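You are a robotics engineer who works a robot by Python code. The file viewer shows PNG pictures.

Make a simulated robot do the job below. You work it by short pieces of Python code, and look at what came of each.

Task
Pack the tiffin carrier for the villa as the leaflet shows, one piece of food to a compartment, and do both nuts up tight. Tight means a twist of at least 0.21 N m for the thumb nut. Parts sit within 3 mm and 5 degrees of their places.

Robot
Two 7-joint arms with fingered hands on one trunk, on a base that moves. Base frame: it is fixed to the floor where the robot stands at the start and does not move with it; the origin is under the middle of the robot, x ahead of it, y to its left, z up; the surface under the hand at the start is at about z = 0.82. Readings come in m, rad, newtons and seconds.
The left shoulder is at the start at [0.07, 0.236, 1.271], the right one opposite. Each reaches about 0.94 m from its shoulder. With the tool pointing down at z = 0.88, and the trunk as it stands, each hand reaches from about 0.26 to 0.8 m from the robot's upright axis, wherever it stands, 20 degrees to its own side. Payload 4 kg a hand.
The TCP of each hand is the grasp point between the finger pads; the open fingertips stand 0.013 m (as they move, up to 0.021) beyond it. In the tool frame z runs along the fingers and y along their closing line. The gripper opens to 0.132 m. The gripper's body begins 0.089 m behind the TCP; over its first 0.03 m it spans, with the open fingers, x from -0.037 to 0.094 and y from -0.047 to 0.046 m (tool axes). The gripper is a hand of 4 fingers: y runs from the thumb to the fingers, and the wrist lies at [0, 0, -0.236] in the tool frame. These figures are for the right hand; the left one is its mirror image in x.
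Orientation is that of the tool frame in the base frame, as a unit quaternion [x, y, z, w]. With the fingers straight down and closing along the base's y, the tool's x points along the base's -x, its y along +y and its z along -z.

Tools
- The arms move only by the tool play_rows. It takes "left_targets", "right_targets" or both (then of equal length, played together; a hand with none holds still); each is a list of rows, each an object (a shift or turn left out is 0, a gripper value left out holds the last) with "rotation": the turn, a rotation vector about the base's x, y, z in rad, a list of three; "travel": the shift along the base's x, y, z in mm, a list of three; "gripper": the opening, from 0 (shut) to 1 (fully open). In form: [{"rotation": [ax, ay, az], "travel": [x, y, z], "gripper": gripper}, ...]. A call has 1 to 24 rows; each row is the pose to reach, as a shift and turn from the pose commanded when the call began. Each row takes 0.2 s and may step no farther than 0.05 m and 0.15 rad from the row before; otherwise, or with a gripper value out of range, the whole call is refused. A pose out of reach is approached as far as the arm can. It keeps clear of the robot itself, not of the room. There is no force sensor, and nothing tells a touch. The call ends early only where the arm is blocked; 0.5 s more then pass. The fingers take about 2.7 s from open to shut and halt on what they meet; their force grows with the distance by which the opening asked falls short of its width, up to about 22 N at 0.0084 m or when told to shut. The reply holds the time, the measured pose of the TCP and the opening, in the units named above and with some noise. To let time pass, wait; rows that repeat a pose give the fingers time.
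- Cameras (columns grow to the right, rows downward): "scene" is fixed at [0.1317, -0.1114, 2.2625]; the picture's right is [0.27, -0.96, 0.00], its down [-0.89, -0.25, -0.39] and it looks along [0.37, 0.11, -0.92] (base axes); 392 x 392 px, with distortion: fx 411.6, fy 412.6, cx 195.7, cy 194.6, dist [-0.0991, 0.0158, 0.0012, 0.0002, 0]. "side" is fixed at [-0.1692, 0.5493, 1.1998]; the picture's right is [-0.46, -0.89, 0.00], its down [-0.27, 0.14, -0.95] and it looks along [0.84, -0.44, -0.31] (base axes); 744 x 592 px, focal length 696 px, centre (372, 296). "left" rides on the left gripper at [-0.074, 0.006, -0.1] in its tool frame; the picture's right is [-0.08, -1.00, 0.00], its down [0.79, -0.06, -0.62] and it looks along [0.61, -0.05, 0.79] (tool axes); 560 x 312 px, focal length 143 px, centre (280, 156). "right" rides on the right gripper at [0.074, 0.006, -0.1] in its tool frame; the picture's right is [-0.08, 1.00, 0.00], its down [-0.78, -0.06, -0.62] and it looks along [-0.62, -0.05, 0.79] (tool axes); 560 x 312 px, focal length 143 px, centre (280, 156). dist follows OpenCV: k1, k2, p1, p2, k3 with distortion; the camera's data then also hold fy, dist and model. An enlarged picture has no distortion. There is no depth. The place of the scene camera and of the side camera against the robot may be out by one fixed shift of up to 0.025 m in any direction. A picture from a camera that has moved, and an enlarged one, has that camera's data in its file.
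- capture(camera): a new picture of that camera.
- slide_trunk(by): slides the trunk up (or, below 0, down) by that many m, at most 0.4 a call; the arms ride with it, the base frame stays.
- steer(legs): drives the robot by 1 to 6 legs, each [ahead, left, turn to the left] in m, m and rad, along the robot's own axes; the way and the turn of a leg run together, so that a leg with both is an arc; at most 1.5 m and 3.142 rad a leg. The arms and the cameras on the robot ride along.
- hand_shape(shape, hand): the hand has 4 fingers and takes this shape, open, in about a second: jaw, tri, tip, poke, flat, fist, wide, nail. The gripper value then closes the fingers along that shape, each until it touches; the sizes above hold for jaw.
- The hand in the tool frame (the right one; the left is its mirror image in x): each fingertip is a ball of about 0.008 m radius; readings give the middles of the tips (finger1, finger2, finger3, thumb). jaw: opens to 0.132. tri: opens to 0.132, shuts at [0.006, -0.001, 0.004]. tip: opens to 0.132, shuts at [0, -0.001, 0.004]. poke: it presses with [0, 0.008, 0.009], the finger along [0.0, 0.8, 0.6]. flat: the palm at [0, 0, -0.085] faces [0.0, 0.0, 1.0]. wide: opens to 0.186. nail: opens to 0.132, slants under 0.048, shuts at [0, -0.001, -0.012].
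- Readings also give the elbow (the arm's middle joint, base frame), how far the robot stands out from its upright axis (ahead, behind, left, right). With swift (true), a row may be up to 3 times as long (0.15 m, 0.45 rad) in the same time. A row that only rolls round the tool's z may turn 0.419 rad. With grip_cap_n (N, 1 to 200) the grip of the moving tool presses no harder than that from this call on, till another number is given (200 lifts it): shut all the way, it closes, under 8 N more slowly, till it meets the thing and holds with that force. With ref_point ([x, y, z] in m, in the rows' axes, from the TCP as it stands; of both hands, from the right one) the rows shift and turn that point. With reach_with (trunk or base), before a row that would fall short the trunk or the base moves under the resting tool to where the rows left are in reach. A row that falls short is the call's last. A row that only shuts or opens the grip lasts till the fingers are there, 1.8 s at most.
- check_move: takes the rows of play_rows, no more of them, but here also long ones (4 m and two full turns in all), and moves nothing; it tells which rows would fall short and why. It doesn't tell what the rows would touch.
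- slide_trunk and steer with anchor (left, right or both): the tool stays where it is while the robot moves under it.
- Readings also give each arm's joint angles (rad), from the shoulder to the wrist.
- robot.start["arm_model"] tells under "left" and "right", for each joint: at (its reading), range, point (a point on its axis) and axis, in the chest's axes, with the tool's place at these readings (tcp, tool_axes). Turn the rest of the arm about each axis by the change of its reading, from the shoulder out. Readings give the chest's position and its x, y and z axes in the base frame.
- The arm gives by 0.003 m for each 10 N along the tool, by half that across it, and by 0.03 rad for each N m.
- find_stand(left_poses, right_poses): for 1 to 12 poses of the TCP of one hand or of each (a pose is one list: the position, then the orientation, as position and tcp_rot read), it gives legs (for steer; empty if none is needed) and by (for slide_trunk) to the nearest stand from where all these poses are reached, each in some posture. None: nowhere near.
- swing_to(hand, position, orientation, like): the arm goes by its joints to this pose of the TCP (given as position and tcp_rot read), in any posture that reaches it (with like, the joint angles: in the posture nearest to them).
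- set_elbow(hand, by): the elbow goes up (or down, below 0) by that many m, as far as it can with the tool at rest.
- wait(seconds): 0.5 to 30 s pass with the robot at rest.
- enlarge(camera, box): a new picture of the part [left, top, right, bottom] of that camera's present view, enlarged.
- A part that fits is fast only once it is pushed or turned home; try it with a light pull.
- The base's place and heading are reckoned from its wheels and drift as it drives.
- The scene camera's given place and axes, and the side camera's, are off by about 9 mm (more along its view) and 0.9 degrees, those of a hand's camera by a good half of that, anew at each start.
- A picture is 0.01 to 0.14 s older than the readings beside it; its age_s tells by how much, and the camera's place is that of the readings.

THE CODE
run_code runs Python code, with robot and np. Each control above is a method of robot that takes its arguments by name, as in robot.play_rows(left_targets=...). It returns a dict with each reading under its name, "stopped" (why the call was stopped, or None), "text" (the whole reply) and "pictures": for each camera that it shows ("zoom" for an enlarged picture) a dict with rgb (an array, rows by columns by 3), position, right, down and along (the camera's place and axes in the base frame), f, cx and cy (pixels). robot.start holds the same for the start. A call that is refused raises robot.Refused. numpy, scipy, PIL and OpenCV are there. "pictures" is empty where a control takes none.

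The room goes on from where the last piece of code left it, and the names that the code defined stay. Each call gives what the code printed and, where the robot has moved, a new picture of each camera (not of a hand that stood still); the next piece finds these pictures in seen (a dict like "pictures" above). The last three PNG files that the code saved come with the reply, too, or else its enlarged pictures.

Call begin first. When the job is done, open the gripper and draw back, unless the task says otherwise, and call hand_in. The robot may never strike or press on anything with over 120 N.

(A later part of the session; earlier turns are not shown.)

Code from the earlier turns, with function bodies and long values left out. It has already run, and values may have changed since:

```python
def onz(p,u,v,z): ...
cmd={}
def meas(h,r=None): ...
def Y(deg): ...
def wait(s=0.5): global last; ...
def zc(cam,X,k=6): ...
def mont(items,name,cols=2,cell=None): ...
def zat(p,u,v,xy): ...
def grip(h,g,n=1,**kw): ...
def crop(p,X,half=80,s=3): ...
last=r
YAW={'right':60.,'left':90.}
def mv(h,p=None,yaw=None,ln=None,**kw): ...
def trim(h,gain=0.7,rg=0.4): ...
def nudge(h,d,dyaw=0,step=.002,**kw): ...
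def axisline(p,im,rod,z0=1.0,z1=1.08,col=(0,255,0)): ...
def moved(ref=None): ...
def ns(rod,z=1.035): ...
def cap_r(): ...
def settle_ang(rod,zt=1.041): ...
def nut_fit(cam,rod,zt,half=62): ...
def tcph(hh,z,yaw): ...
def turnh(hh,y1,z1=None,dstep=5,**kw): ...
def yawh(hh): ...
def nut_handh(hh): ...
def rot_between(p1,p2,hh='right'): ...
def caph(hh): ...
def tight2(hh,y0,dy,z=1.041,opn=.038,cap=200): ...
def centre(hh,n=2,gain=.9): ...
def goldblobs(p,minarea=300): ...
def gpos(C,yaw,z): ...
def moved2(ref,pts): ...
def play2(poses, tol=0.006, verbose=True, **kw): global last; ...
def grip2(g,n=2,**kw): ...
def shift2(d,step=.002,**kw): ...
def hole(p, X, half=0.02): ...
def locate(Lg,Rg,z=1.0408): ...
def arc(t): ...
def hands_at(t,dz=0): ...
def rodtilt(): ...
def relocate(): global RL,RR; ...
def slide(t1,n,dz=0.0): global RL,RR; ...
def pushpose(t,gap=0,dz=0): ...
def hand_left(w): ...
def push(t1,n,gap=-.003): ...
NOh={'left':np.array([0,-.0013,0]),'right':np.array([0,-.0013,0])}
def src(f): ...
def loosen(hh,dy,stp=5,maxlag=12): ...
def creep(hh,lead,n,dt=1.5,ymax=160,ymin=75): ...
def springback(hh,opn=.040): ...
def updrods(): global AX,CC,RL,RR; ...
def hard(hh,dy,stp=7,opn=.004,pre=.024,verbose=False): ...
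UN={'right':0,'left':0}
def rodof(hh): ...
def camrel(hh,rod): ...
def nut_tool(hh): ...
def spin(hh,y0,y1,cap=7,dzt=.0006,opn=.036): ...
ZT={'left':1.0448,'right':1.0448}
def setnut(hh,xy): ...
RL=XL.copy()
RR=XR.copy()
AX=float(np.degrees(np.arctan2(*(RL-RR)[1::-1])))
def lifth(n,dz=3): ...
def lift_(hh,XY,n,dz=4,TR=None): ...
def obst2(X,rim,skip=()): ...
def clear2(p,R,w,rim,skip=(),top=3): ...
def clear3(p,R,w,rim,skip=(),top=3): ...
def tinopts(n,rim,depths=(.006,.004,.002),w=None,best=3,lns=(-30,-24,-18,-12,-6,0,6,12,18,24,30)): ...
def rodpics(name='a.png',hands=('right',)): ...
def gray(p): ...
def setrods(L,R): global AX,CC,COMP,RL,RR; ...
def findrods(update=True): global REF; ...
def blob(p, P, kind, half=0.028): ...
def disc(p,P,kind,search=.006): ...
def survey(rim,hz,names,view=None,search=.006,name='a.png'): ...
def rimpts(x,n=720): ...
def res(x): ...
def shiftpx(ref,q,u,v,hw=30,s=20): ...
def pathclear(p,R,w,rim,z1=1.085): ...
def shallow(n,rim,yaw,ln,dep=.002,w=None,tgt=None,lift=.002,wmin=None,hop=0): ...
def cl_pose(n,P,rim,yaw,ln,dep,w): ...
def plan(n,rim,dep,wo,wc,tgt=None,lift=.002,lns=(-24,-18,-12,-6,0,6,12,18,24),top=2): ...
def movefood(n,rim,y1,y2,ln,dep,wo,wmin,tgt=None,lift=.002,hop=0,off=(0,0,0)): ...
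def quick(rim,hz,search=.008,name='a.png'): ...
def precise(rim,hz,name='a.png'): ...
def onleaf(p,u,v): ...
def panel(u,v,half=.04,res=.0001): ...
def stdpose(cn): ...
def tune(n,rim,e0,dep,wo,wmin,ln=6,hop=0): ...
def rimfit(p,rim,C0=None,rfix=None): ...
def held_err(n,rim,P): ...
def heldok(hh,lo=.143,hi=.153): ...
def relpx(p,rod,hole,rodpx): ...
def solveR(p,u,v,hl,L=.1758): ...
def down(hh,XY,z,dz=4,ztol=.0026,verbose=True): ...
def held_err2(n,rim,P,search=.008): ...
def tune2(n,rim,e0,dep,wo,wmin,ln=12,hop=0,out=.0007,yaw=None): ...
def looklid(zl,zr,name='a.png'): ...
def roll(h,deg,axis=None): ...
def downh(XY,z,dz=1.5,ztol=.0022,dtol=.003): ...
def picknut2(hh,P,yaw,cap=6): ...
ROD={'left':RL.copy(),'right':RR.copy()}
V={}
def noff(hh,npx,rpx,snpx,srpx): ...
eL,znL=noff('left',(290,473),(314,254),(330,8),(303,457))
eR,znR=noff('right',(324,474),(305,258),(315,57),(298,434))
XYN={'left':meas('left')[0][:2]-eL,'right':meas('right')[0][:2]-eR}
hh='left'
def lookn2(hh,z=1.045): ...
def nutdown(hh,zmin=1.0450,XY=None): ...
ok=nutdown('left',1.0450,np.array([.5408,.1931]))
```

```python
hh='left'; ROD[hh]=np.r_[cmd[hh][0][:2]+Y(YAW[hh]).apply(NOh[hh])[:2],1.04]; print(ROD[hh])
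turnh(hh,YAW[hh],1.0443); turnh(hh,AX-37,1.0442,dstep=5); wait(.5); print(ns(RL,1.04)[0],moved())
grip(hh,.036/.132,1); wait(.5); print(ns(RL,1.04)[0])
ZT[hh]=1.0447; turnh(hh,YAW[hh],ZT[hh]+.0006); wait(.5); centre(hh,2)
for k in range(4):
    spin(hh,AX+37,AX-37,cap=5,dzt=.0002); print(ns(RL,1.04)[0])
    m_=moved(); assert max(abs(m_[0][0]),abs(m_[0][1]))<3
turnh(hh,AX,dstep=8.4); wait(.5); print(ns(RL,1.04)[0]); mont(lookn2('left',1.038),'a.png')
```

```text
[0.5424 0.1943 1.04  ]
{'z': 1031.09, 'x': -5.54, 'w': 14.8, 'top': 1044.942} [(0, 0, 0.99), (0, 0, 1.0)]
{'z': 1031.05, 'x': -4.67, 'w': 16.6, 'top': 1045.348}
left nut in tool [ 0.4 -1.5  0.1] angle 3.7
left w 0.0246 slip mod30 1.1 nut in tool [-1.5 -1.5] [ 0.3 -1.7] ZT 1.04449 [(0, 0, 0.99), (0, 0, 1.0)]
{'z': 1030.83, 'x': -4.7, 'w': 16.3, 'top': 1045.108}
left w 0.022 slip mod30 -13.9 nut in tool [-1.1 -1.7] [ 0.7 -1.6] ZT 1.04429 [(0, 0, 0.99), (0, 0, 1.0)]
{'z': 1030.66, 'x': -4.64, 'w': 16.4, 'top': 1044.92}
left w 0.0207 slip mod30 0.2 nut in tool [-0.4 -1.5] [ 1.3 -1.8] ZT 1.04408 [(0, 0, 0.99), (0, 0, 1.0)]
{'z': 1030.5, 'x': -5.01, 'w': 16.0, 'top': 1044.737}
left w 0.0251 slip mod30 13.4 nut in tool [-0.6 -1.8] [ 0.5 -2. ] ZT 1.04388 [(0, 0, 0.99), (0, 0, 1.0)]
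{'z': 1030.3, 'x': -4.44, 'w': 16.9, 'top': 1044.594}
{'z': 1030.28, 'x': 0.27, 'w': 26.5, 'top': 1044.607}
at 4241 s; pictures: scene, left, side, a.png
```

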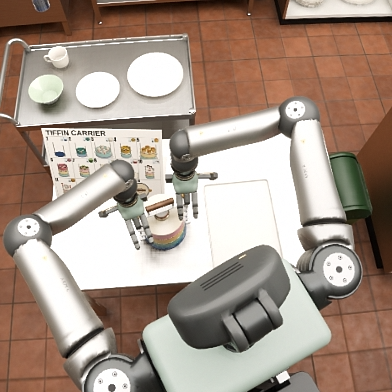

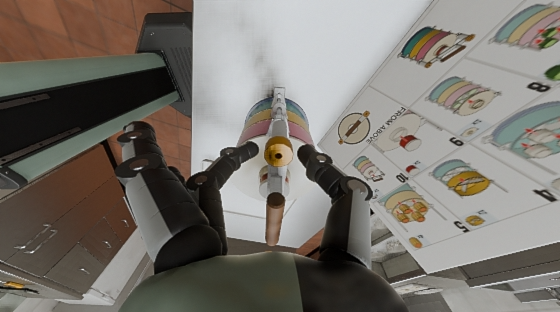

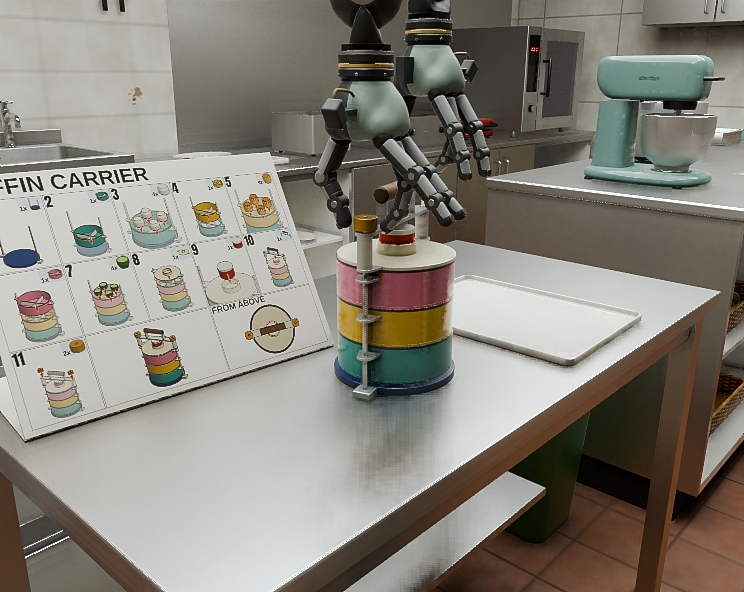

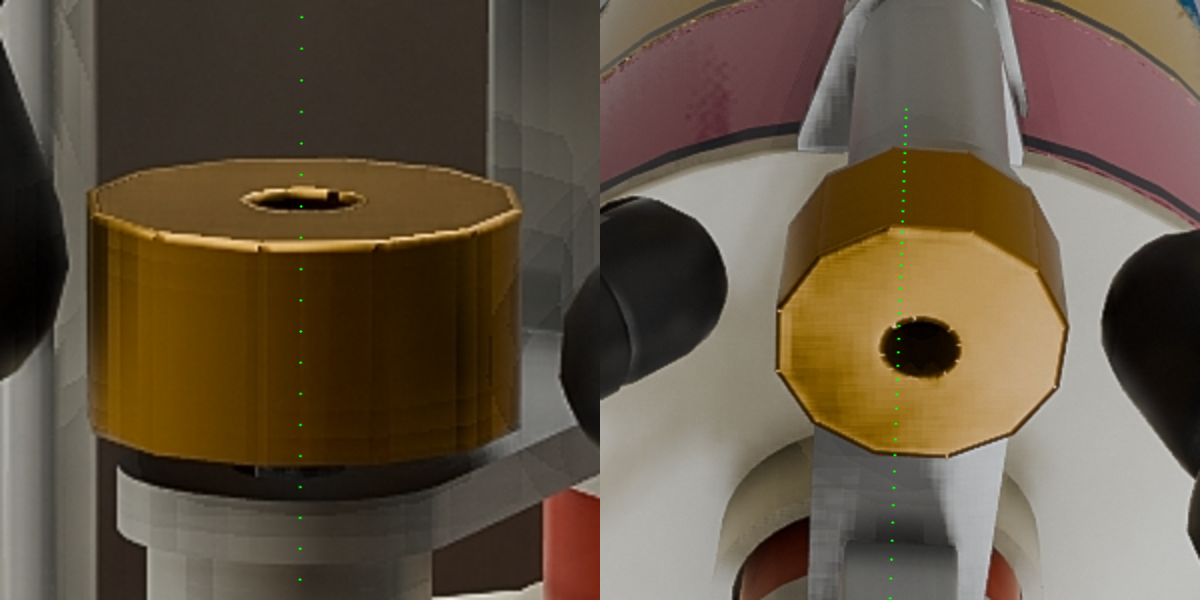

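```python
ZT['left']=1.0443
turnh('left',AX,1.11)
hh='right'; print(last['right_grip_width'])
mv(hh,[*cmd[hh][0][:2],1.062],step=.004,verbose=False); wait(.5)
nudge(hh,[*np.clip((XYN[hh]-meas(hh)[0][:2])*400,-.5,.5),-4],step=.001); wait(.6)
print(ns(RR,1.045)[0],meas(hh)[0]); mont(lookn2(hh),'a.png')
```

```text
0.0222
t=4248.2 right p=[0.6444 0.0516 1.0577] rpy=[  0.06  -0.09 111.44] w=0.0222 q=[ 1.703  0.431 -2.026  1.728 -1.155  0.056  0.07 ] stop=None err mm [-1.5 -0.2 -0.3]
{'z': 1043.61, 'x': 0.95, 'w': 22.6, 'top': 1055.961} [0.6445 0.0516 1.0577]
at 4249 s; pictures: scene, right, left, side, a.png
```

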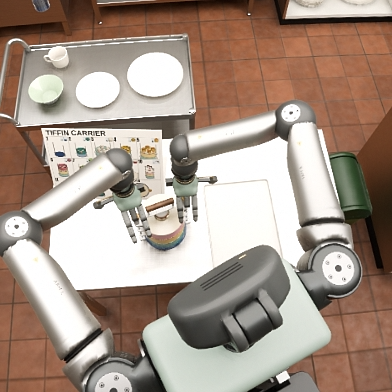

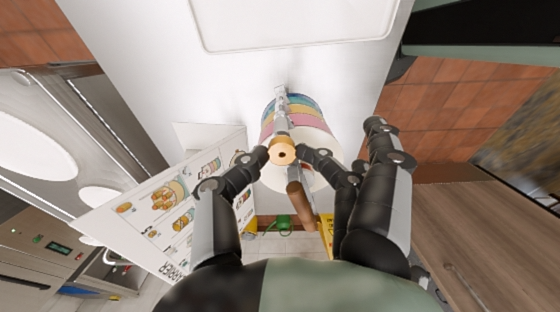

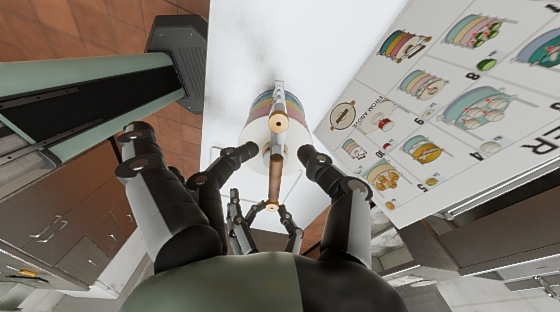

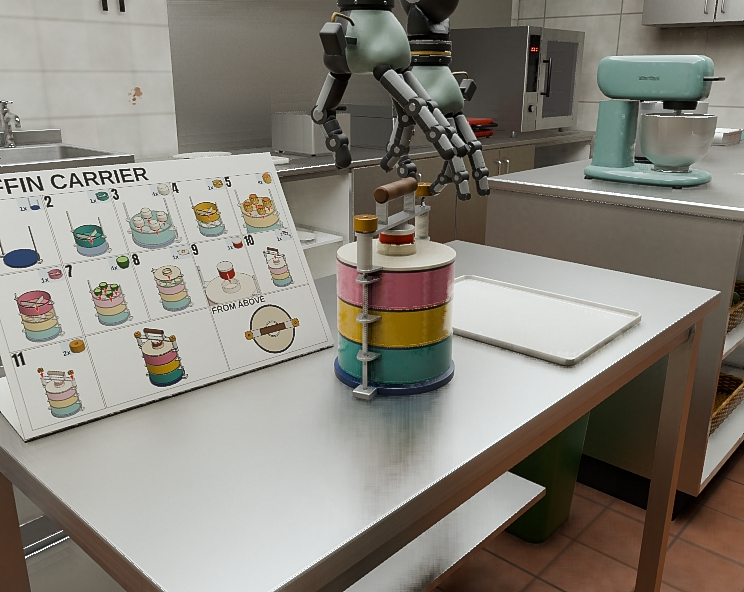

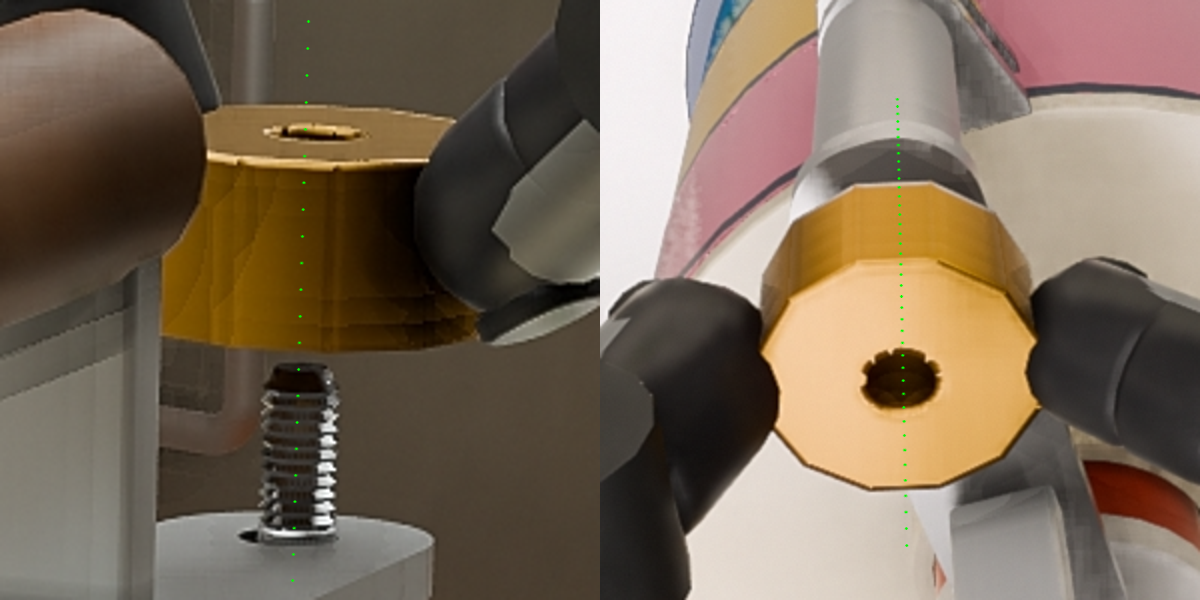

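```python
nudge('right',[.2,.4,0],verbose=False)
ok=nutdown('right',1.0450,np.array([.6450,.0521])); print(ok); mont(lookn2('right',1.038),'a.png')
```

```text
1.057 [0.6451 0.0526 1.0568] {'z': 1043.27, 'x': 0.45, 'w': 21.6, 'top': 1055.984} 0.0222 (0, 0, 0.99)
1.056 [0.6452 0.0523 1.0562] {'z': 1042.06, 'x': 0.58, 'w': 21.8, 'top': 1056.0} 0.0222 (0, 0, 0.99)
1.055 [0.645  0.0523 1.0551] {'z': 1040.98, 'x': 0.65, 'w': 22.0, 'top': 1055.255} 0.0222 (0, 0, 0.99)
1.054 [0.646  0.0519 1.0536] {'z': 1038.96, 'x': 0.92, 'w': 22.6, 'top': 1053.303} 0.0222 (0, 0, 0.99)
1.053 [0.646  0.0523 1.0535] {'z': 1038.85, 'x': 0.74, 'w': 22.2, 'top': 1053.162} 0.0222 (0, 0, 0.99)
1.052 [0.6452 0.0522 1.053 ] {'z': 1038.4, 'x': 0.81, 'w': 22.4, 'top': 1052.66} 0.0222 (0, 0, 0.99)
1.051 [0.6451 0.0519 1.0512] {'z': 1037.02, 'x': 0.86, 'w': 22.4, 'top': 1051.619} 0.0222 (0, 0, 0.99)
1.05 [0.6449 0.0514 1.0494] {'z': 1035.89, 'x': 0.77, 'w': 22.2, 'top': 1050.321} 0.0222 (0, 0, 0.99)
1.049 [0.6436 0.0513 1.0489] {'z': 1034.78, 'x': 0.94, 'w': 22.5, 'top': 1049.198} 0.0222 (0, 0, 0.99)
1.048 [0.6438 0.0516 1.0488] {'z': 1033.88, 'x': 1.08, 'w': 22.8, 'top': 1048.462} 0.0222 (0, 0, 0.99)
1.047 [0.645  0.0521 1.0475] {'z': 1032.5, 'x': 0.8, 'w': 22.1, 'top': 1047.099} 0.0222 (0, 0, 0.99)
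1.046 [0.645  0.052  1.0458] {'z': 1031.8, 'x': 0.69, 'w': 22.0, 'top': 1046.201} 0.0222 (0, 0, 0.99)
1.045 [0.645  0.052  1.0459] {'z': 1031.01, 'x': 0.86, 'w': 22.5, 'top': 1045.309} 0.0222 (0, 0, 0.99)
True
at 4255 s; pictures: scene, right, side, a.png
```

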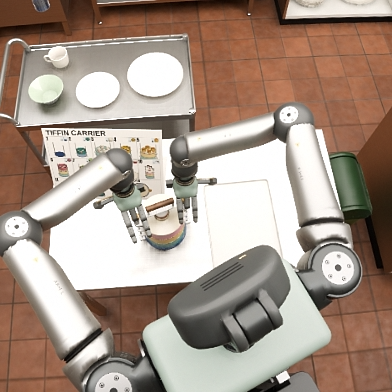

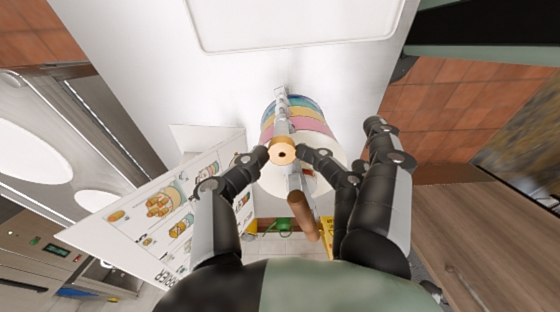

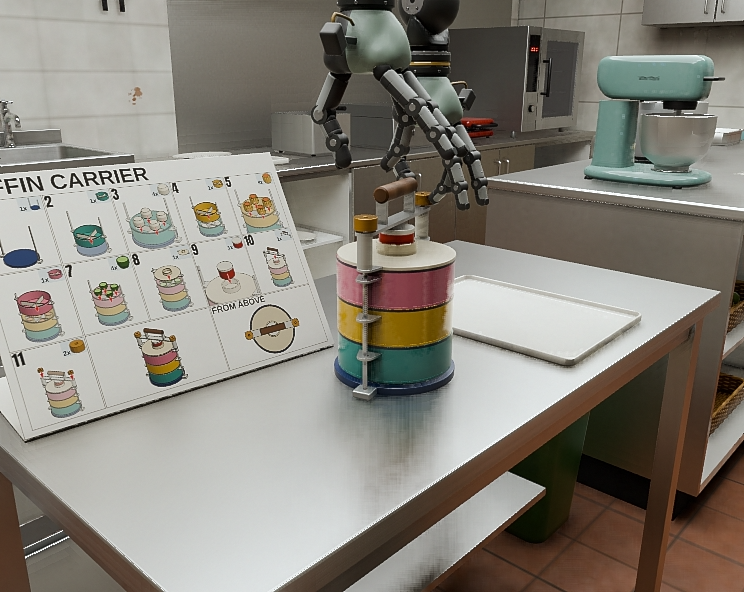

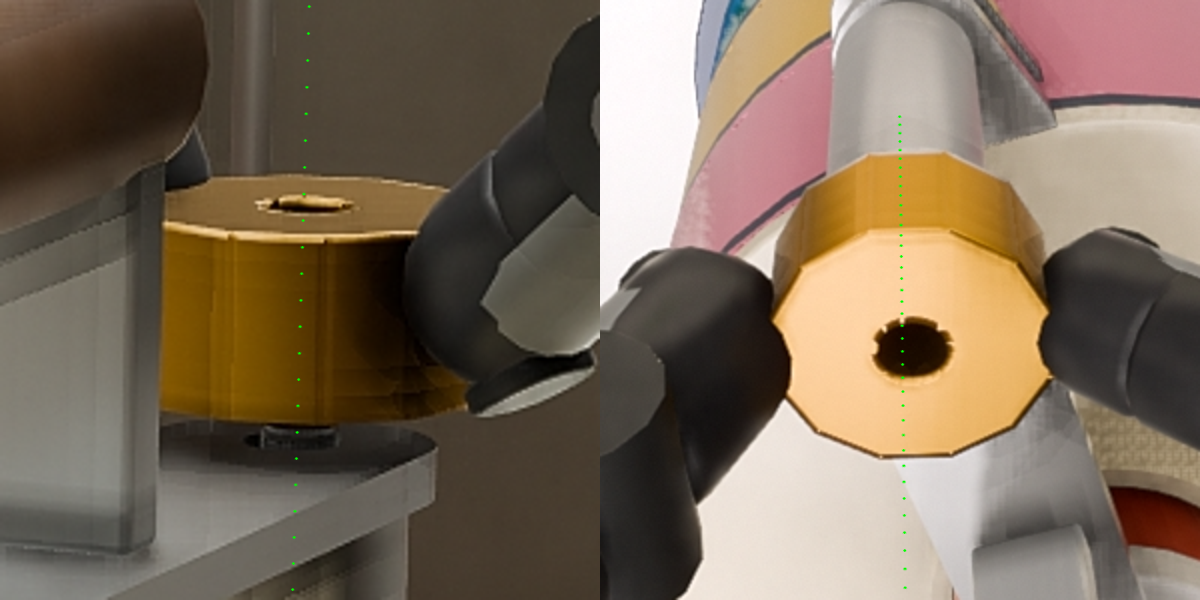

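```python
hh='right'; ROD[hh]=np.r_[cmd[hh][0][:2]+Y(YAW[hh]).apply(NOh[hh])[:2],1.04]; print(ROD[hh])
turnh(hh,YAW[hh],1.0445); turnh(hh,AX-37,1.0444,dstep=5); wait(.5); print(ns(RR,1.04)[0],moved())
grip(hh,.036/.132,1); wait(.5); print(ns(RR,1.04)[0])
ZT[hh]=1.0450; turnh(hh,YAW[hh],ZT[hh]+.0006); wait(.5); centre(hh,2)
for k in range(4):
    spin(hh,AX+37,AX-37,cap=5,dzt=.0002); print(ns(RR,1.04)[0])
    m_=moved(); assert max(abs(m_[0][0]),abs(m_[0][1]))<3
turnh(hh,AX,dstep=8.4); wait(.5); print(ns(RR,1.04)[0]); mont(lookn2('right',1.038),'a.png')
```

```text
[0.6472 0.053  1.04  ]
{'z': 1031.06, 'x': -3.61, 'w': 13.5, 'top': 1045.147} [(0, 0, 0.99), (0, 0, 1.0)]
{'z': 1030.95, 'x': -2.04, 'w': 16.6, 'top': 1045.204}
right nut in tool [ 1.2 -2.   0.1] angle 28.1
right nut in tool [ 0.6 -1.3  0.1] angle 28.1
right w 0.0234 slip mod30 -4.0 nut in tool [-0.7 -3.2] [-0.5 -1.6] ZT 1.04479 [(0, 0, 0.99), (0, 0, 1.0)]
{'z': 1030.79, 'x': -1.29, 'w': 18.1, 'top': 1045.016}
right w 0.0204 slip mod30 -2.2 nut in tool [-0.8 -2.2] [ 0.2 -1.7] ZT 1.04459 [(0, 0, 0.99), (0, 0, 1.0)]
{'z': 1030.67, 'x': -1.91, 'w': 16.9, 'top': 1044.778}
right w 0.0239 slip mod30 0.6 nut in tool [-0.2 -2.2] [ 0.8 -1.5] ZT 1.04438 [(0, 0, 0.99), (0, 0, 1.0)]
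{'z': 1030.44, 'x': -2.0, 'w': 16.7, 'top': 1044.614}
right w 0.0229 slip mod30 -8.3 nut in tool [-0.4 -1.7] [ 1.1 -1.3] ZT 1.04418 [(0, 0, 0.99), (0, 0, 1.0)]
{'z': 1030.16, 'x': -2.29, 'w': 16.1, 'top': 1044.415}
{'z': 1030.14, 'x': 1.58, 'w': 23.7, 'top': 1044.479}
at 4297 s; pictures: scene, right, side, a.png
```

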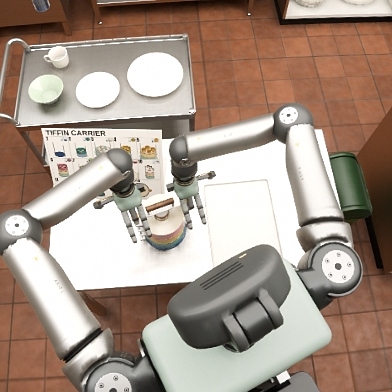

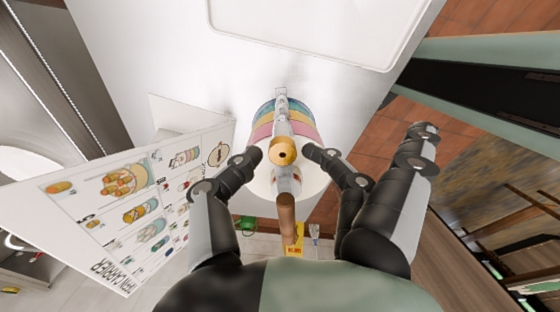

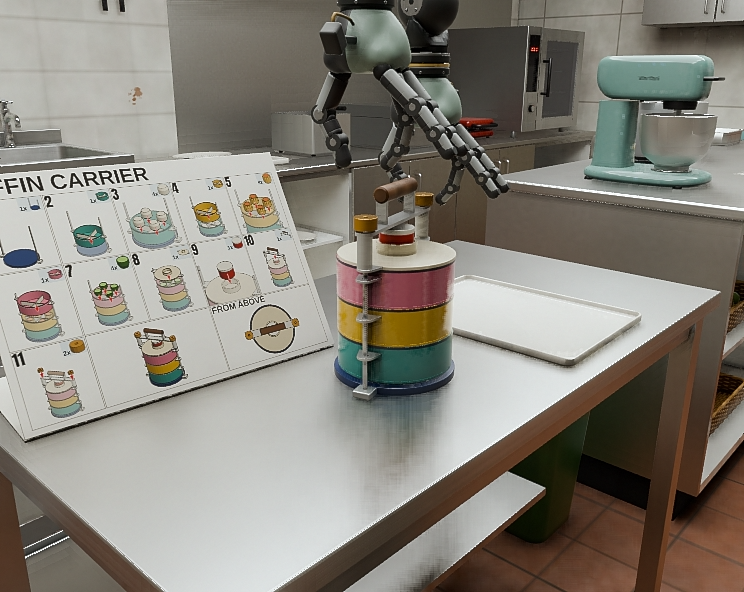

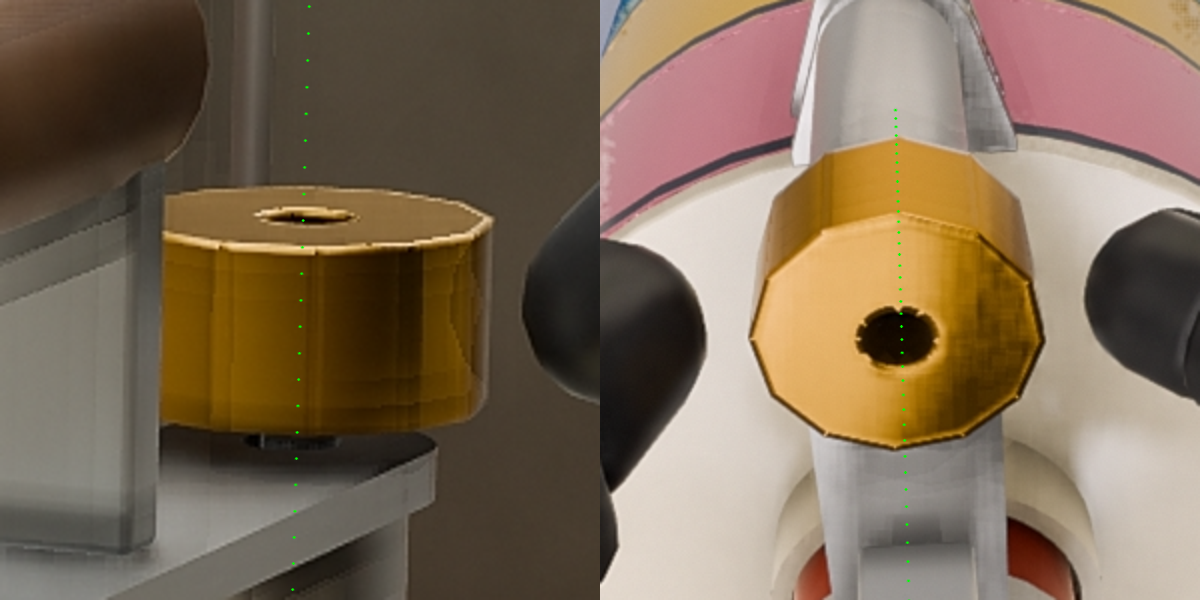

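```python
ZT['right']=1.0442
trim('left',.3); turnh('left',AX,1.06); turnh('left',AX,ZT['left']+.0006); wait(.5); centre('left',2)
def still(lim=3):
    m_=moved(); assert max(abs(m_[0][0]),abs(m_[0][1]),abs(m_[1][0]),abs(m_[1][1]))<lim,m_
for k in range(7):
    for hh in ('left','right'):
        spin(hh,AX+37,AX-37,cap=5,dzt=.0005); still()
    print(ns(RL,1.04)[0],ns(RR,1.04)[0])
mont([ns(RL,1.036)[1],ns(RR,1.036)[1]],'a.png')
```

```text
left nut in tool [-0.7 -1.3  0.1] angle 6.6
left nut in tool [-0.7 -1.2  0.1] angle 6.6
left w 0.0217 slip mod30 0.8 nut in tool [-1.1 -1.2] [ 1.3 -2.6] ZT 1.04409 [(0, 0, 0.99), (0, 0, 1.0)]
right w 0.0234 slip mod30 -0.1 nut in tool [-0.2 -1.9] [ 0.5 -1.4] ZT 1.04399 [(0, 0, 0.99), (0, 0, 1.0)]
{'z': 1030.06, 'x': -4.73, 'w': 16.2, 'top': 1044.349} None
left w 0.0225 slip mod30 -7.6 nut in tool [-0.8 -0.7] [ 0.3 -2.2] ZT 1.04389 [(0, 0, 0.99), (0, 0, 1.0)]
right w 0.0242 slip mod30 14.6 nut in tool [-0.6 -1.8] [ 1.  -1.4] ZT 1.04379 [(0, 0, 0.99), (0, 0, 1.0)]
{'z': 1029.86, 'x': -4.67, 'w': 16.5, 'top': 1044.202} None
left w 0.0226 slip mod30 -1.0 nut in tool [-0.4 -1.5] [ 0.6 -2.2] ZT 1.04368 [(0, 0, 0.99), (0, 0, 1.0)]
right w 0.0223 slip mod30 0.9 nut in tool [-1.4 -2.3] [ 1.1 -1.8] ZT 1.04358 [(0, 0, 0.99), (0, 0, 1.0)]
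{'z': 1029.58, 'x': -4.86, 'w': 16.4, 'top': 1043.975} None
left w 0.0234 slip mod30 14.1 nut in tool [-0.5 -1.3] [ 0.6 -1.4] ZT 1.04348 [(0, 0, 0.99), (0, 0, 1.0)]
right w 0.0243 slip mod30 -14.7 nut in tool [-0.8 -1.6] [ 0.6 -1.7] ZT 1.04338 [(0, 0, 0.99), (0, 0, 1.0)]
{'z': 1029.42, 'x': -4.91, 'w': 16.3, 'top': 1043.823} None
left w 0.0221 slip mod30 -1.0 nut in tool [-1.4 -1.1] [ 0.4 -1.5] ZT 1.04327 [(0, 0, 0.99), (0, 0, 1.0)]
right w 0.0224 slip mod30 0.9 nut in tool [-1.5 -2.5] [ 1.6 -2. ] ZT 1.04317 [(0, 0, 0.99), (0, 0, 1.0)]
{'z': 1029.18, 'x': -4.32, 'w': 17.1, 'top': 1043.634} None
left w 0.0242 slip mod30 10.3 nut in tool [-0.7 -1.9] [ 0.3 -2.6] ZT 1.04307 [(0, 0, 0.99), (0, 0, 1.0)]
right w 0.0229 slip mod30 -14.0 nut in tool [-0.9 -2.4] [ 1.  -1.5] ZT 1.04297 [(0, 0, 0.99), (0, 0, 1.0)]
{'z': 1029.01, 'x': -4.52, 'w': 16.7, 'top': 1043.463} None
left w 0.0223 slip mod30 -1.2 nut in tool [-0.7 -1.4] [ 0.3 -2.1] ZT 1.04286 [(0, 0, 0.99), (0, 0, 1.0)]
right w 0.022 slip mod30 1.2 nut in tool [-0.3 -2.1] [ 1.1 -2.4] ZT 1.04276 [(0, 0, 0.99), (0, 0, 1.0)]
{'z': 1028.81, 'x': -4.52, 'w': 16.9, 'top': 1043.922} None
at 4418 s; pictures: scene, right, left, side, a.png
```

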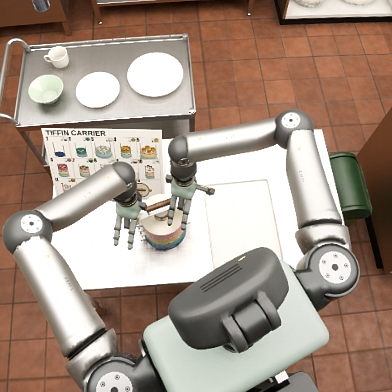

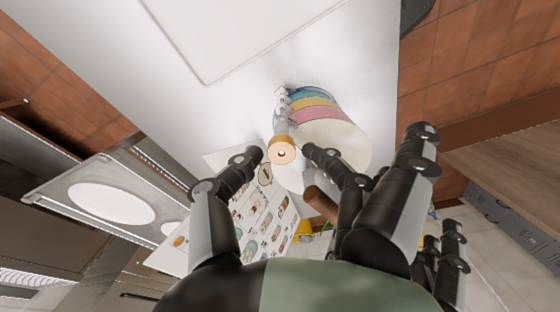

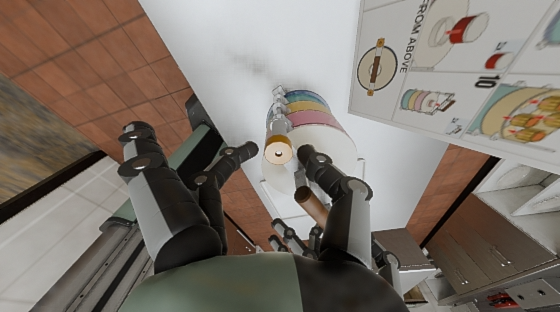

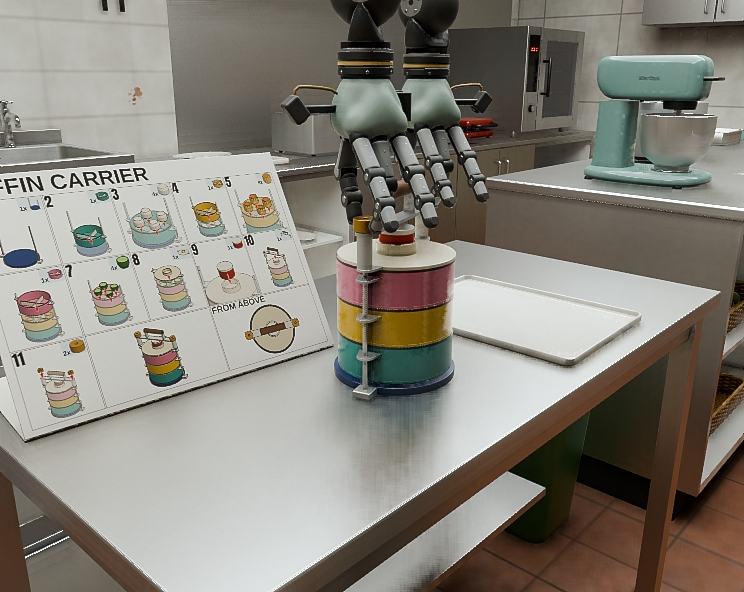

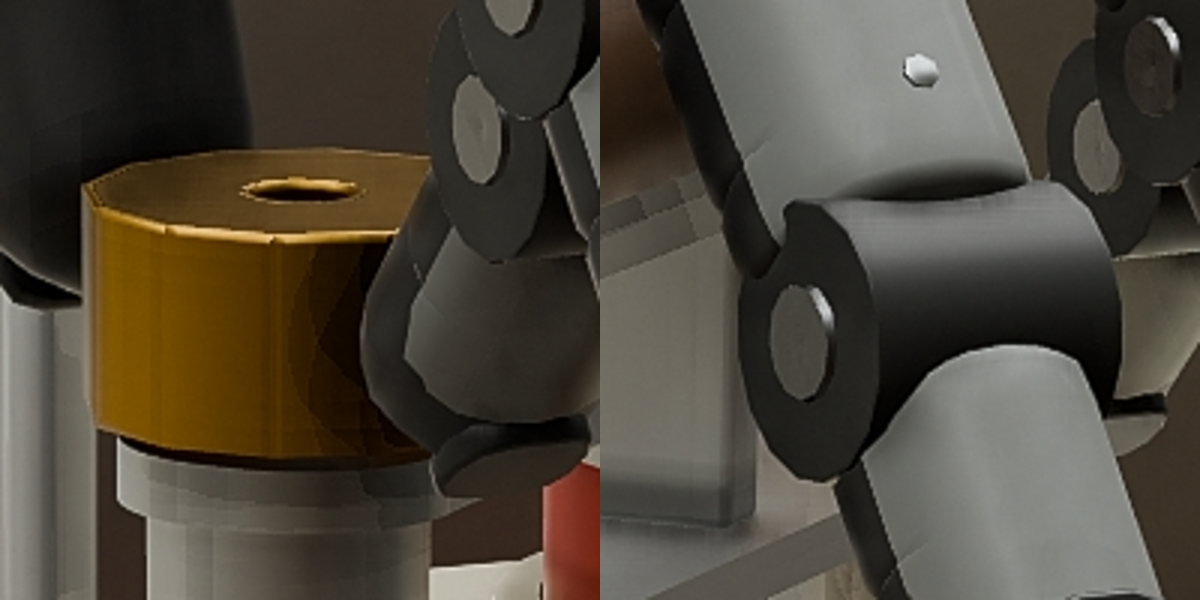

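```python
ZT['left']=1.0429
for k in range(7):
    for hh in ('left','right'):
        spin(hh,AX+37,AX-37,cap=5,dzt=.0005); still()
    print(ns(RL,1.04)[0])
turnh('left',AX+37,dstep=8.4); turnh('right',AX,dstep=8.4); wait(.5)
rl,pl=ns(RL,1.036); rr,pr=ns(RR,1.036); print(rl,rr); mont([pl,pr],'a.png')
```

```text
left w 0.0215 slip mod30 -13.5 nut in tool [-0.6 -1.3] [ 0.6 -1.8] ZT 1.04269 [(0, 0, 0.99), (0, 0, 1.0)]
right w 0.0227 slip mod30 -11.6 nut in tool [-0.8 -2. ] [ 0.6 -1.5] ZT 1.04256 [(0, 0, 0.99), (0, 0, 1.0)]
{'z': 1028.67, 'x': -4.74, 'w': 16.6, 'top': 1043.125}
left w 0.0216 slip mod30 -2.2 nut in tool [-1.  -1.7] [ 0.2 -2. ] ZT 1.04249 [(0, 0, 0.99), (0, 0, 1.0)]
right w 0.0238 slip mod30 0.1 nut in tool [-0.  -1.3] [ 1.4 -2.3] ZT 1.04235 [(0, 0, 0.99), (0, 0, 1.0)]
{'z': 1028.59, 'x': -4.63, 'w': 16.8, 'top': 1042.901}
left w 0.0252 slip mod30 -7.0 nut in tool [-0.7 -0.9] [ 0.7 -2. ] ZT 1.04228 [(0, 0, 0.99), (0, 0, 1.0)]
right w 0.0213 slip mod30 -14.3 nut in tool [-0.9 -2. ] [ 0.5 -1.5] ZT 1.04214 [(0, 0, 0.99), (0, 0, 1.0)]
{'z': 1028.45, 'x': -4.82, 'w': 16.2, 'top': 1042.709}
left w 0.0223 slip mod30 0.4 nut in tool [-0.6 -1.2] [ 0.5 -2. ] ZT 1.04208 [(0, 0, 0.99), (0, 0, 1.0)]
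right w 0.0217 slip mod30 0.7 nut in tool [-1.1 -2.1] [ 0.9 -1.9] ZT 1.04194 [(0, 0, 0.99), (0, 0, 1.0)]
{'z': 1028.26, 'x': -4.62, 'w': 16.7, 'top': 1042.513}
left w 0.0238 slip mod30 -9.3 nut in tool [-0.9 -1.6] [ 0.5 -1.7] ZT 1.04187 [(0, 0, 0.99), (0, 0, 1.0)]
right w 0.0211 slip mod30 -14.2 nut in tool [-0.9 -1.9] [ 1.1 -1.7] ZT 1.04173 [(0, 0, 0.99), (0, 0, 1.0)]
{'z': 1028.12, 'x': -4.89, 'w': 16.5, 'top': 1042.335}
left w 0.0225 slip mod30 -1.0 nut in tool [-1.2 -1.6] [ 0.2 -1.8] ZT 1.04167 [(0, 0, 0.99), (0, 0, 1.0)]
right w 0.0231 slip mod30 0.8 nut in tool [-1.2 -1.4] [ 0.8 -1.7] ZT 1.04153 [(0, 0, 0.99), (0, 0, 1.0)]
{'z': 1027.87, 'x': -4.77, 'w': 16.3, 'top': 1042.118}
left w 0.0216 slip mod30 13.6 nut in tool [ 2.  -1.9] [ 1. -2.] ZT 1.04146 [(0, 0, 0.98), (0, 0, 1.0)]
right w 0.022 slip mod30 -10.4 nut in tool [-0.8 -1.7] [ 0.9 -1.4] ZT 1.04132 [(0, 0, 0.98), (0, 0, 1.0)]
{'z': 1027.72, 'x': -4.83, 'w': 16.2, 'top': 1041.941}
{'z': 1027.71, 'x': 0.1, 'w': 26.0, 'top': 1042.003} {'z': 1027.7, 'x': 1.68, 'w': 23.9, 'top': 1041.779}
at 4540 s; pictures: scene, right, left, side, a.png
```

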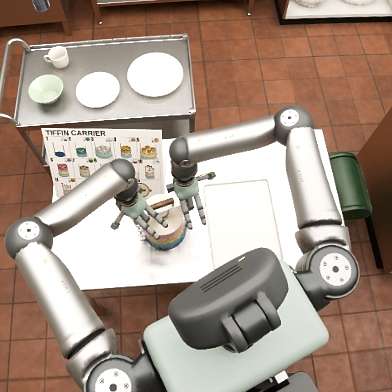

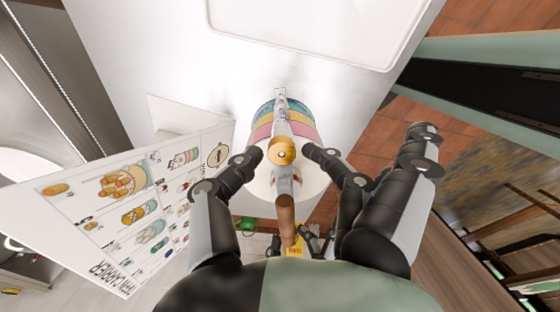

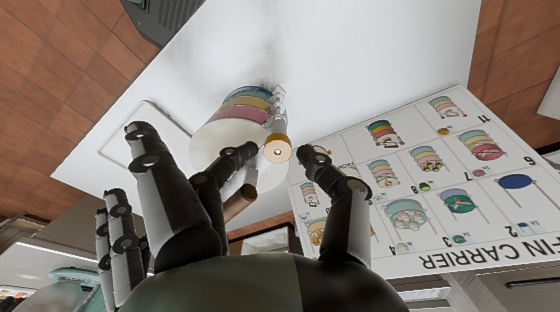

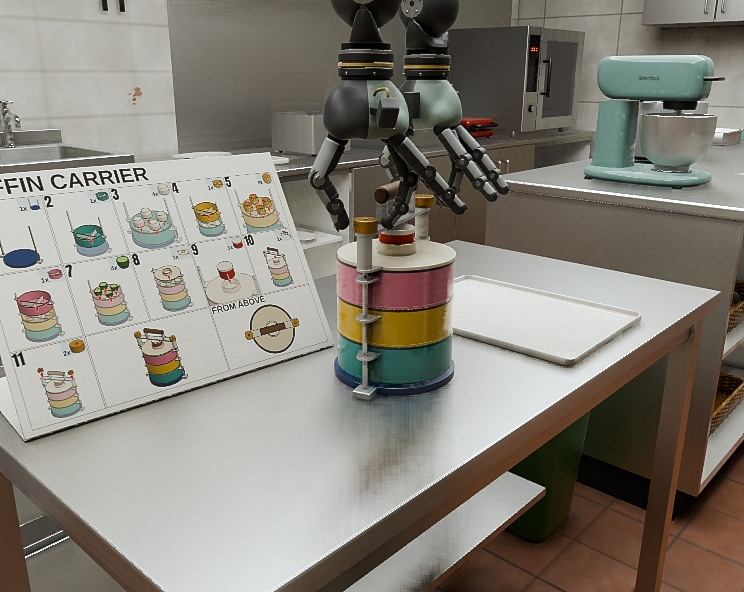

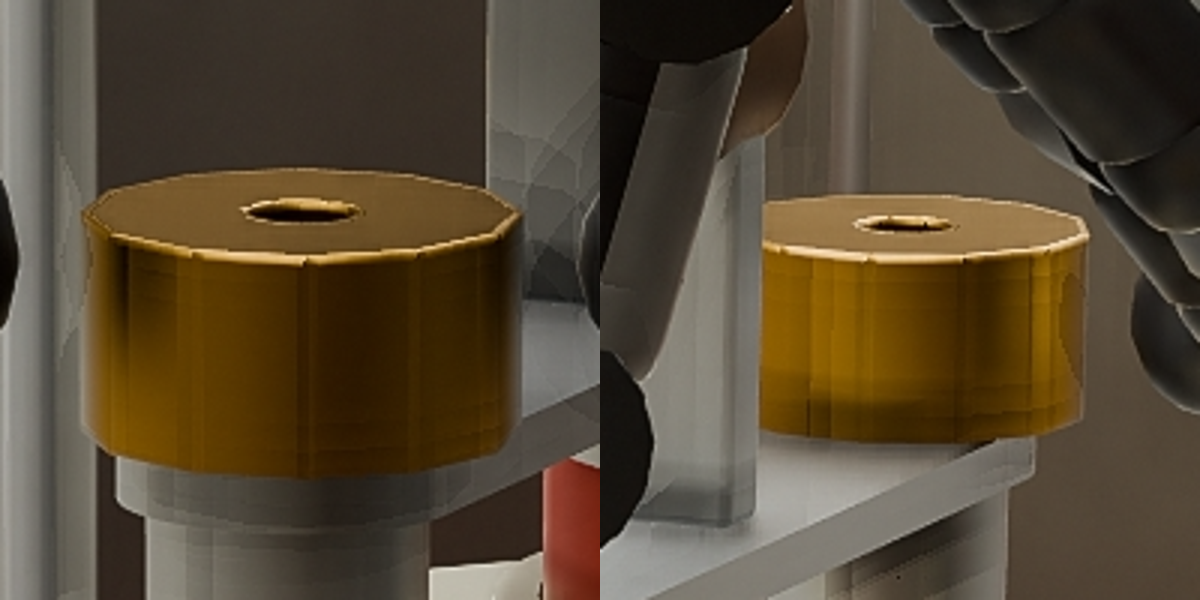

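```python
print(UN)
ZT={'left':1.0416,'right':1.0414}
for k in range(3):
    for hh in ('left','right'):
        spin(hh,AX+37,AX-37,cap=5,dzt=.0005); still()
    print(ns(RL,1.04)[0])
def track(hh,y0,y1,cap=7,stp=10,opn=.036,dzt=.0005,maxlag=25):
    rod=rodof(hh); turnh(hh,y0,ZT[hh]+dzt,dstep=8.4); wait(.5); a=centre(hh,2); ap=a; tot=0; log=[]
    y=y0-((y0-a)%30); 
    if y0-y>22: y+=30
    turnh(hh,y); ys=y
    grip(hh,.1,2,grip_cap_n=cap)
    while y>y1:
        y=max(y1,y-stp); turnh(hh,y,dstep=5); X,a=nut_tool(hh); d=-((ap-a+8)%30-8); tot+=d; ap=a; m_=moved()
        log.append((round(y-ys),round(float(tot)),round(last[hh+'_grip_width']*1000,1),m_[0][:2]))
        if max(abs(m_[0][0]),abs(m_[0][1]))>2 or abs(y-ys-tot)>maxlag: break
    wait(.5); grip(hh,opn/.132,1); X,a=nut_tool(hh); tot+=(a-ap+15)%30-15; ZT[hh]=max(ZT[hh]+tot/360*.001,1.0406)
    print(hh,log,'-> turned',round(float(tot),1),'of',round(y-ys)); return tot
TT={'left':0,'right':0}
for hh in ('left','right'): TT[hh]+=track(hh,AX+30,AX-37,cap=6); still()
print(ns(RL,1.04)[0])
```

```text
{'right': np.float64(152.6), 'left': np.float64(204.2)}
left w 0.0225 slip mod30 0.6 nut in tool [-1.7 -1.2] [ 0.3 -1. ] ZT 1.04139 [(0, 0, 0.98), (0, 0, 1.0)]
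right w 0.0207 slip mod30 -0.1 nut in tool [-0.5 -1.9] [ 0.9 -2.5] ZT 1.04119 [(-1, 0, 0.98), (0, 0, 1.0)]
{'z': 1027.53, 'x': -4.87, 'w': 16.4, 'top': 1041.735}
left w 0.0231 slip mod30 14.7 nut in tool [-0.9 -1.5] [ 0.8 -1.4] ZT 1.04119 [(-1, 0, 0.98), (0, 0, 1.0)]
right w 0.0248 slip mod30 7.7 nut in tool [-0.8 -1.9] [ 0.8 -1.6] ZT 1.04099 [(-1, 0, 0.98), (0, 0, 1.0)]
{'z': 1027.37, 'x': -4.81, 'w': 16.5, 'top': 1041.619}
left w 0.0222 slip mod30 -2.9 nut in tool [-0.5 -1.7] [ 0.9 -2.1] ZT 1.04098 [(-1, 0, 0.98), (0, 0, 1.0)]
right w 0.0236 slip mod30 4.6 nut in tool [-0.2 -1.2] [ 1.  -2.5] ZT 1.04078 [(-1, 0, 0.98), (0, 0, 1.0)]
{'z': 1027.22, 'x': -4.91, 'w': 16.1, 'top': 1041.429}
left nut in tool [-0.6 -1.6  0. ] angle 23.5
left nut in tool [-0.4 -1.5  0. ] angle 23.4
left [(-10, -8, 20.3, (-1, 0)), (-20, -18, 20.3, (-1, 0)), (-30, -27, 20.4, (-1, 0)), (-40, -36, 20.4, (-1, 0)), (-50, -47, 20.4, (-1, 0)), (-54, -50, 20.4, (-1, 0))] -> turned -49.8 of -54
right nut in tool [-1.1 -2.5  0. ] angle 7.4
right nut in tool [-0.2 -1.4  0. ] angle 7.3
right [(-10, -1, 22.4, (-1, 0)), (-20, -1, 21.7, (-1, 0)), (-30, -8, 21.5, (-1, 0)), (-40, -16, 21.5, (-1, 0)), (-50, -25, 21.4, (-1, 0)), (-60, -33, 21.4, (-1, 0))] -> turned -33.0 of -60
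{'z': 1027.11, 'x': -4.8, 'w': 16.6, 'top': 1041.332}
at 4611 s; pictures: scene, right, left, side, 10583_zoom.png, 10585_zoom.png, 10587_zoom.png
```

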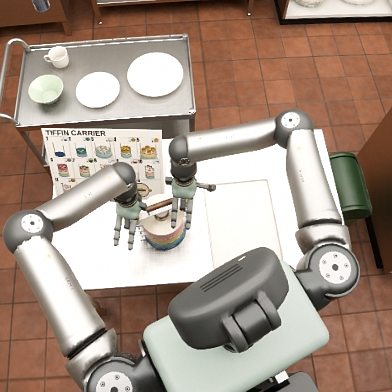

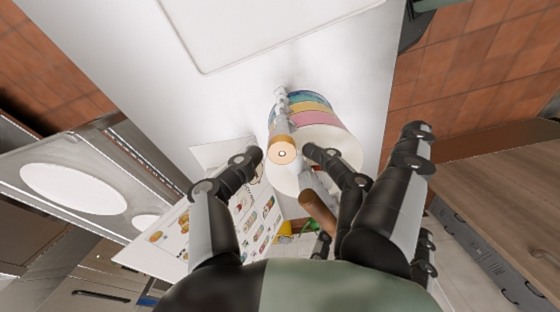

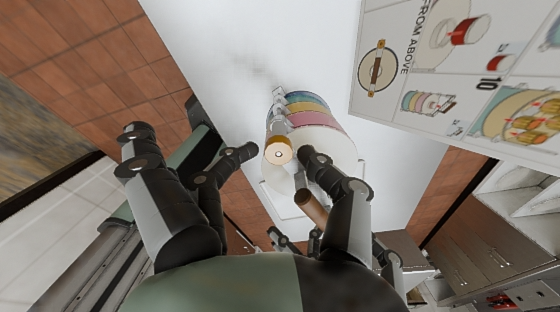

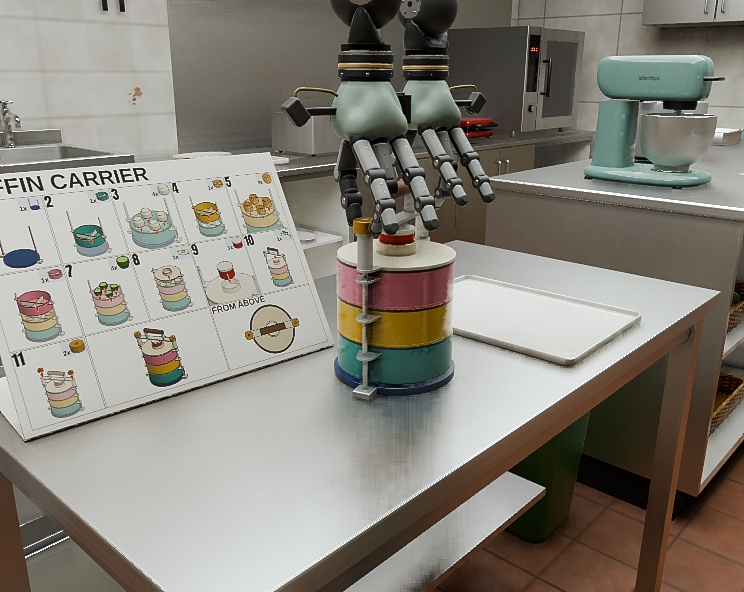

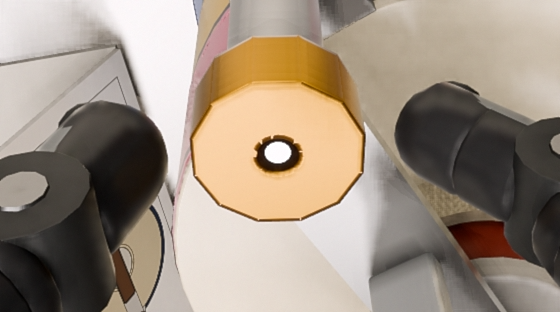

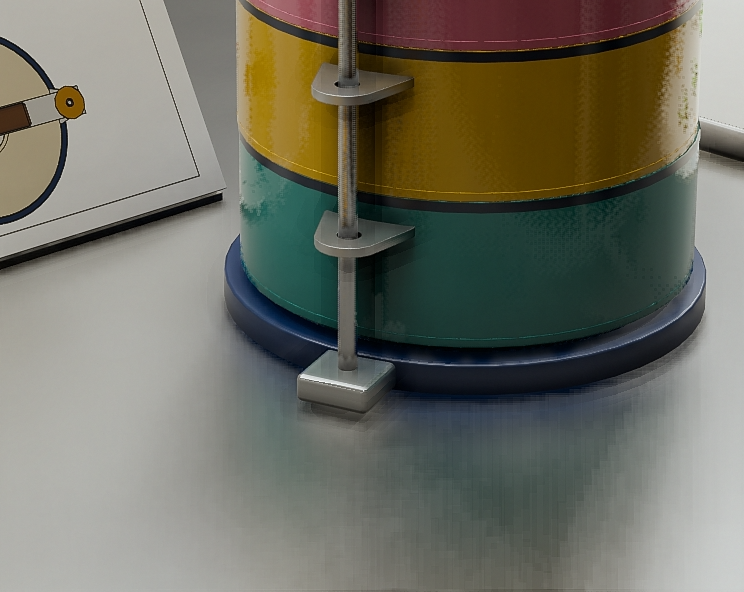

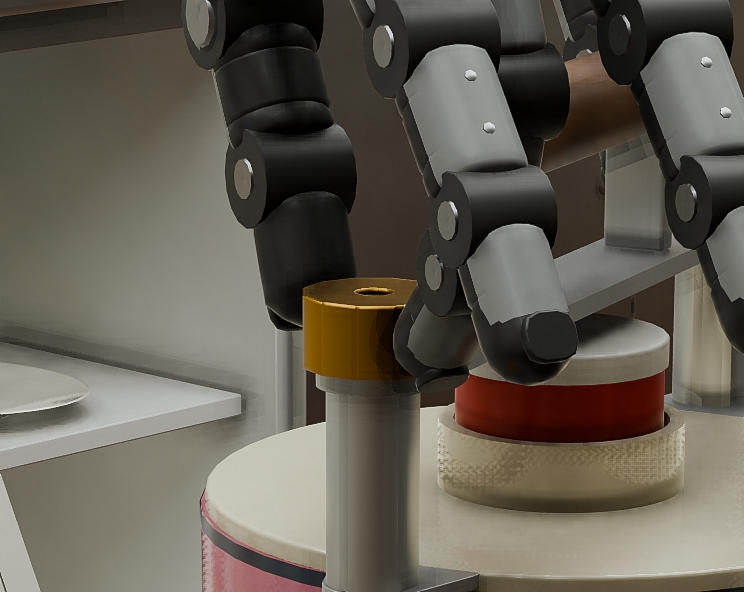

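```python
done={'left':False,'right':False}
for k in range(4):
    for hh in ('left','right'):
        if done[hh]: continue
        t=track(hh,AX+33,AX-37,cap=8,maxlag=28); TT[hh]+=t; still(4)
        if t>-8: done[hh]=True
    print(TT,ns(RL,1.04)[0])
turnh('left',AX+37,dstep=8.4); turnh('right',AX,dstep=8.4); wait(.5)
rl,pl=ns(RL,1.036); rr,pr=ns(RR,1.036); print(rl,rr); mont([pl,pr],'a.png')
```

```text
left nut in tool [ 0.  -1.7  0. ] angle 3.4
left [(-10, -1, 25.1, (-1, 0)), (-20, -8, 25.1, (-1, 0)), (-30, -16, 25.2, (-1, 0)), (-40, -24, 25.2, (-1, 0)), (-50, -32, 25.1, (-1, 0)), (-60, -41, 24.9, (-1, 0)), (-64, -45, 24.9, (-1, 0))] -> turned -44.2 of -64
right nut in tool [ 0.2 -0.7  0. ] angle 4.4
right nut in tool [-0.2 -1.1  0. ] angle 4.6
right [(-10, -6, 19.7, (-1, 0)), (-20, -15, 19.7, (-1, 0)), (-30, -23, 19.6, (-1, 0)), (-40, -30, 19.6, (-1, 0)), (-50, -39, 19.7, (-1, 0)), (-60, -48, 19.6, (-1, 0)), (-65, -52, 19.6, (-1, 0))] -> turned -55.1 of -65
{'left': -94.0, 'right': -88.1} {'z': 1027.0, 'x': -4.81, 'w': 16.4, 'top': 1041.259}
left nut in tool [ 0.5 -1.4 -0. ] angle 18.7
left [(-10, -3, 25.6, (-1, 0)), (-20, -10, 25.6, (-1, 0)), (-30, -12, 25.3, (-1, 0)), (-40, -10, 25.3, (-1, 0))] -> turned -9.6 of -40
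right nut in tool [-0.6 -1.7  0. ] angle 9.7
right nut in tool [ 0.3 -1.8  0. ] angle 9.6
right [(-10, 0, 21.4, (-1, 0)), (-20, 0, 20.9, (-1, 0)), (-30, -1, 21.8, (-1, 0))] -> turned -0.8 of -30
{'left': -103.6, 'right': -88.89999999999999} {'z': 1026.97, 'x': -2.51, 'w': 21.5, 'top': 1041.287}
left nut in tool [-0.6 -1.1  0. ] angle 8.9
left nut in tool [ 0.3 -1.4  0. ] angle 9.0
left [(-10, -2, 22.7, (-1, 0)), (-20, -2, 22.5, (-1, 0)), (-30, -1, 22.6, (-1, 0))] -> turned -0.1 of -30
{'left': -103.69999999999999, 'right': -88.89999999999999} {'z': 1026.98, 'x': 0.09, 'w': 26.2, 'top': 1041.301}
{'left': -103.69999999999999, 'right': -88.89999999999999} {'z': 1026.97, 'x': 0.07, 'w': 26.2, 'top': 1041.304}
{'z': 1026.98, 'x': 0.1, 'w': 26.2, 'top': 1041.318} {'z': 1027.2, 'x': 1.89, 'w': 23.4, 'top': 1045.711}
at 4670 s; pictures: scene, right, left, side, a.png
```

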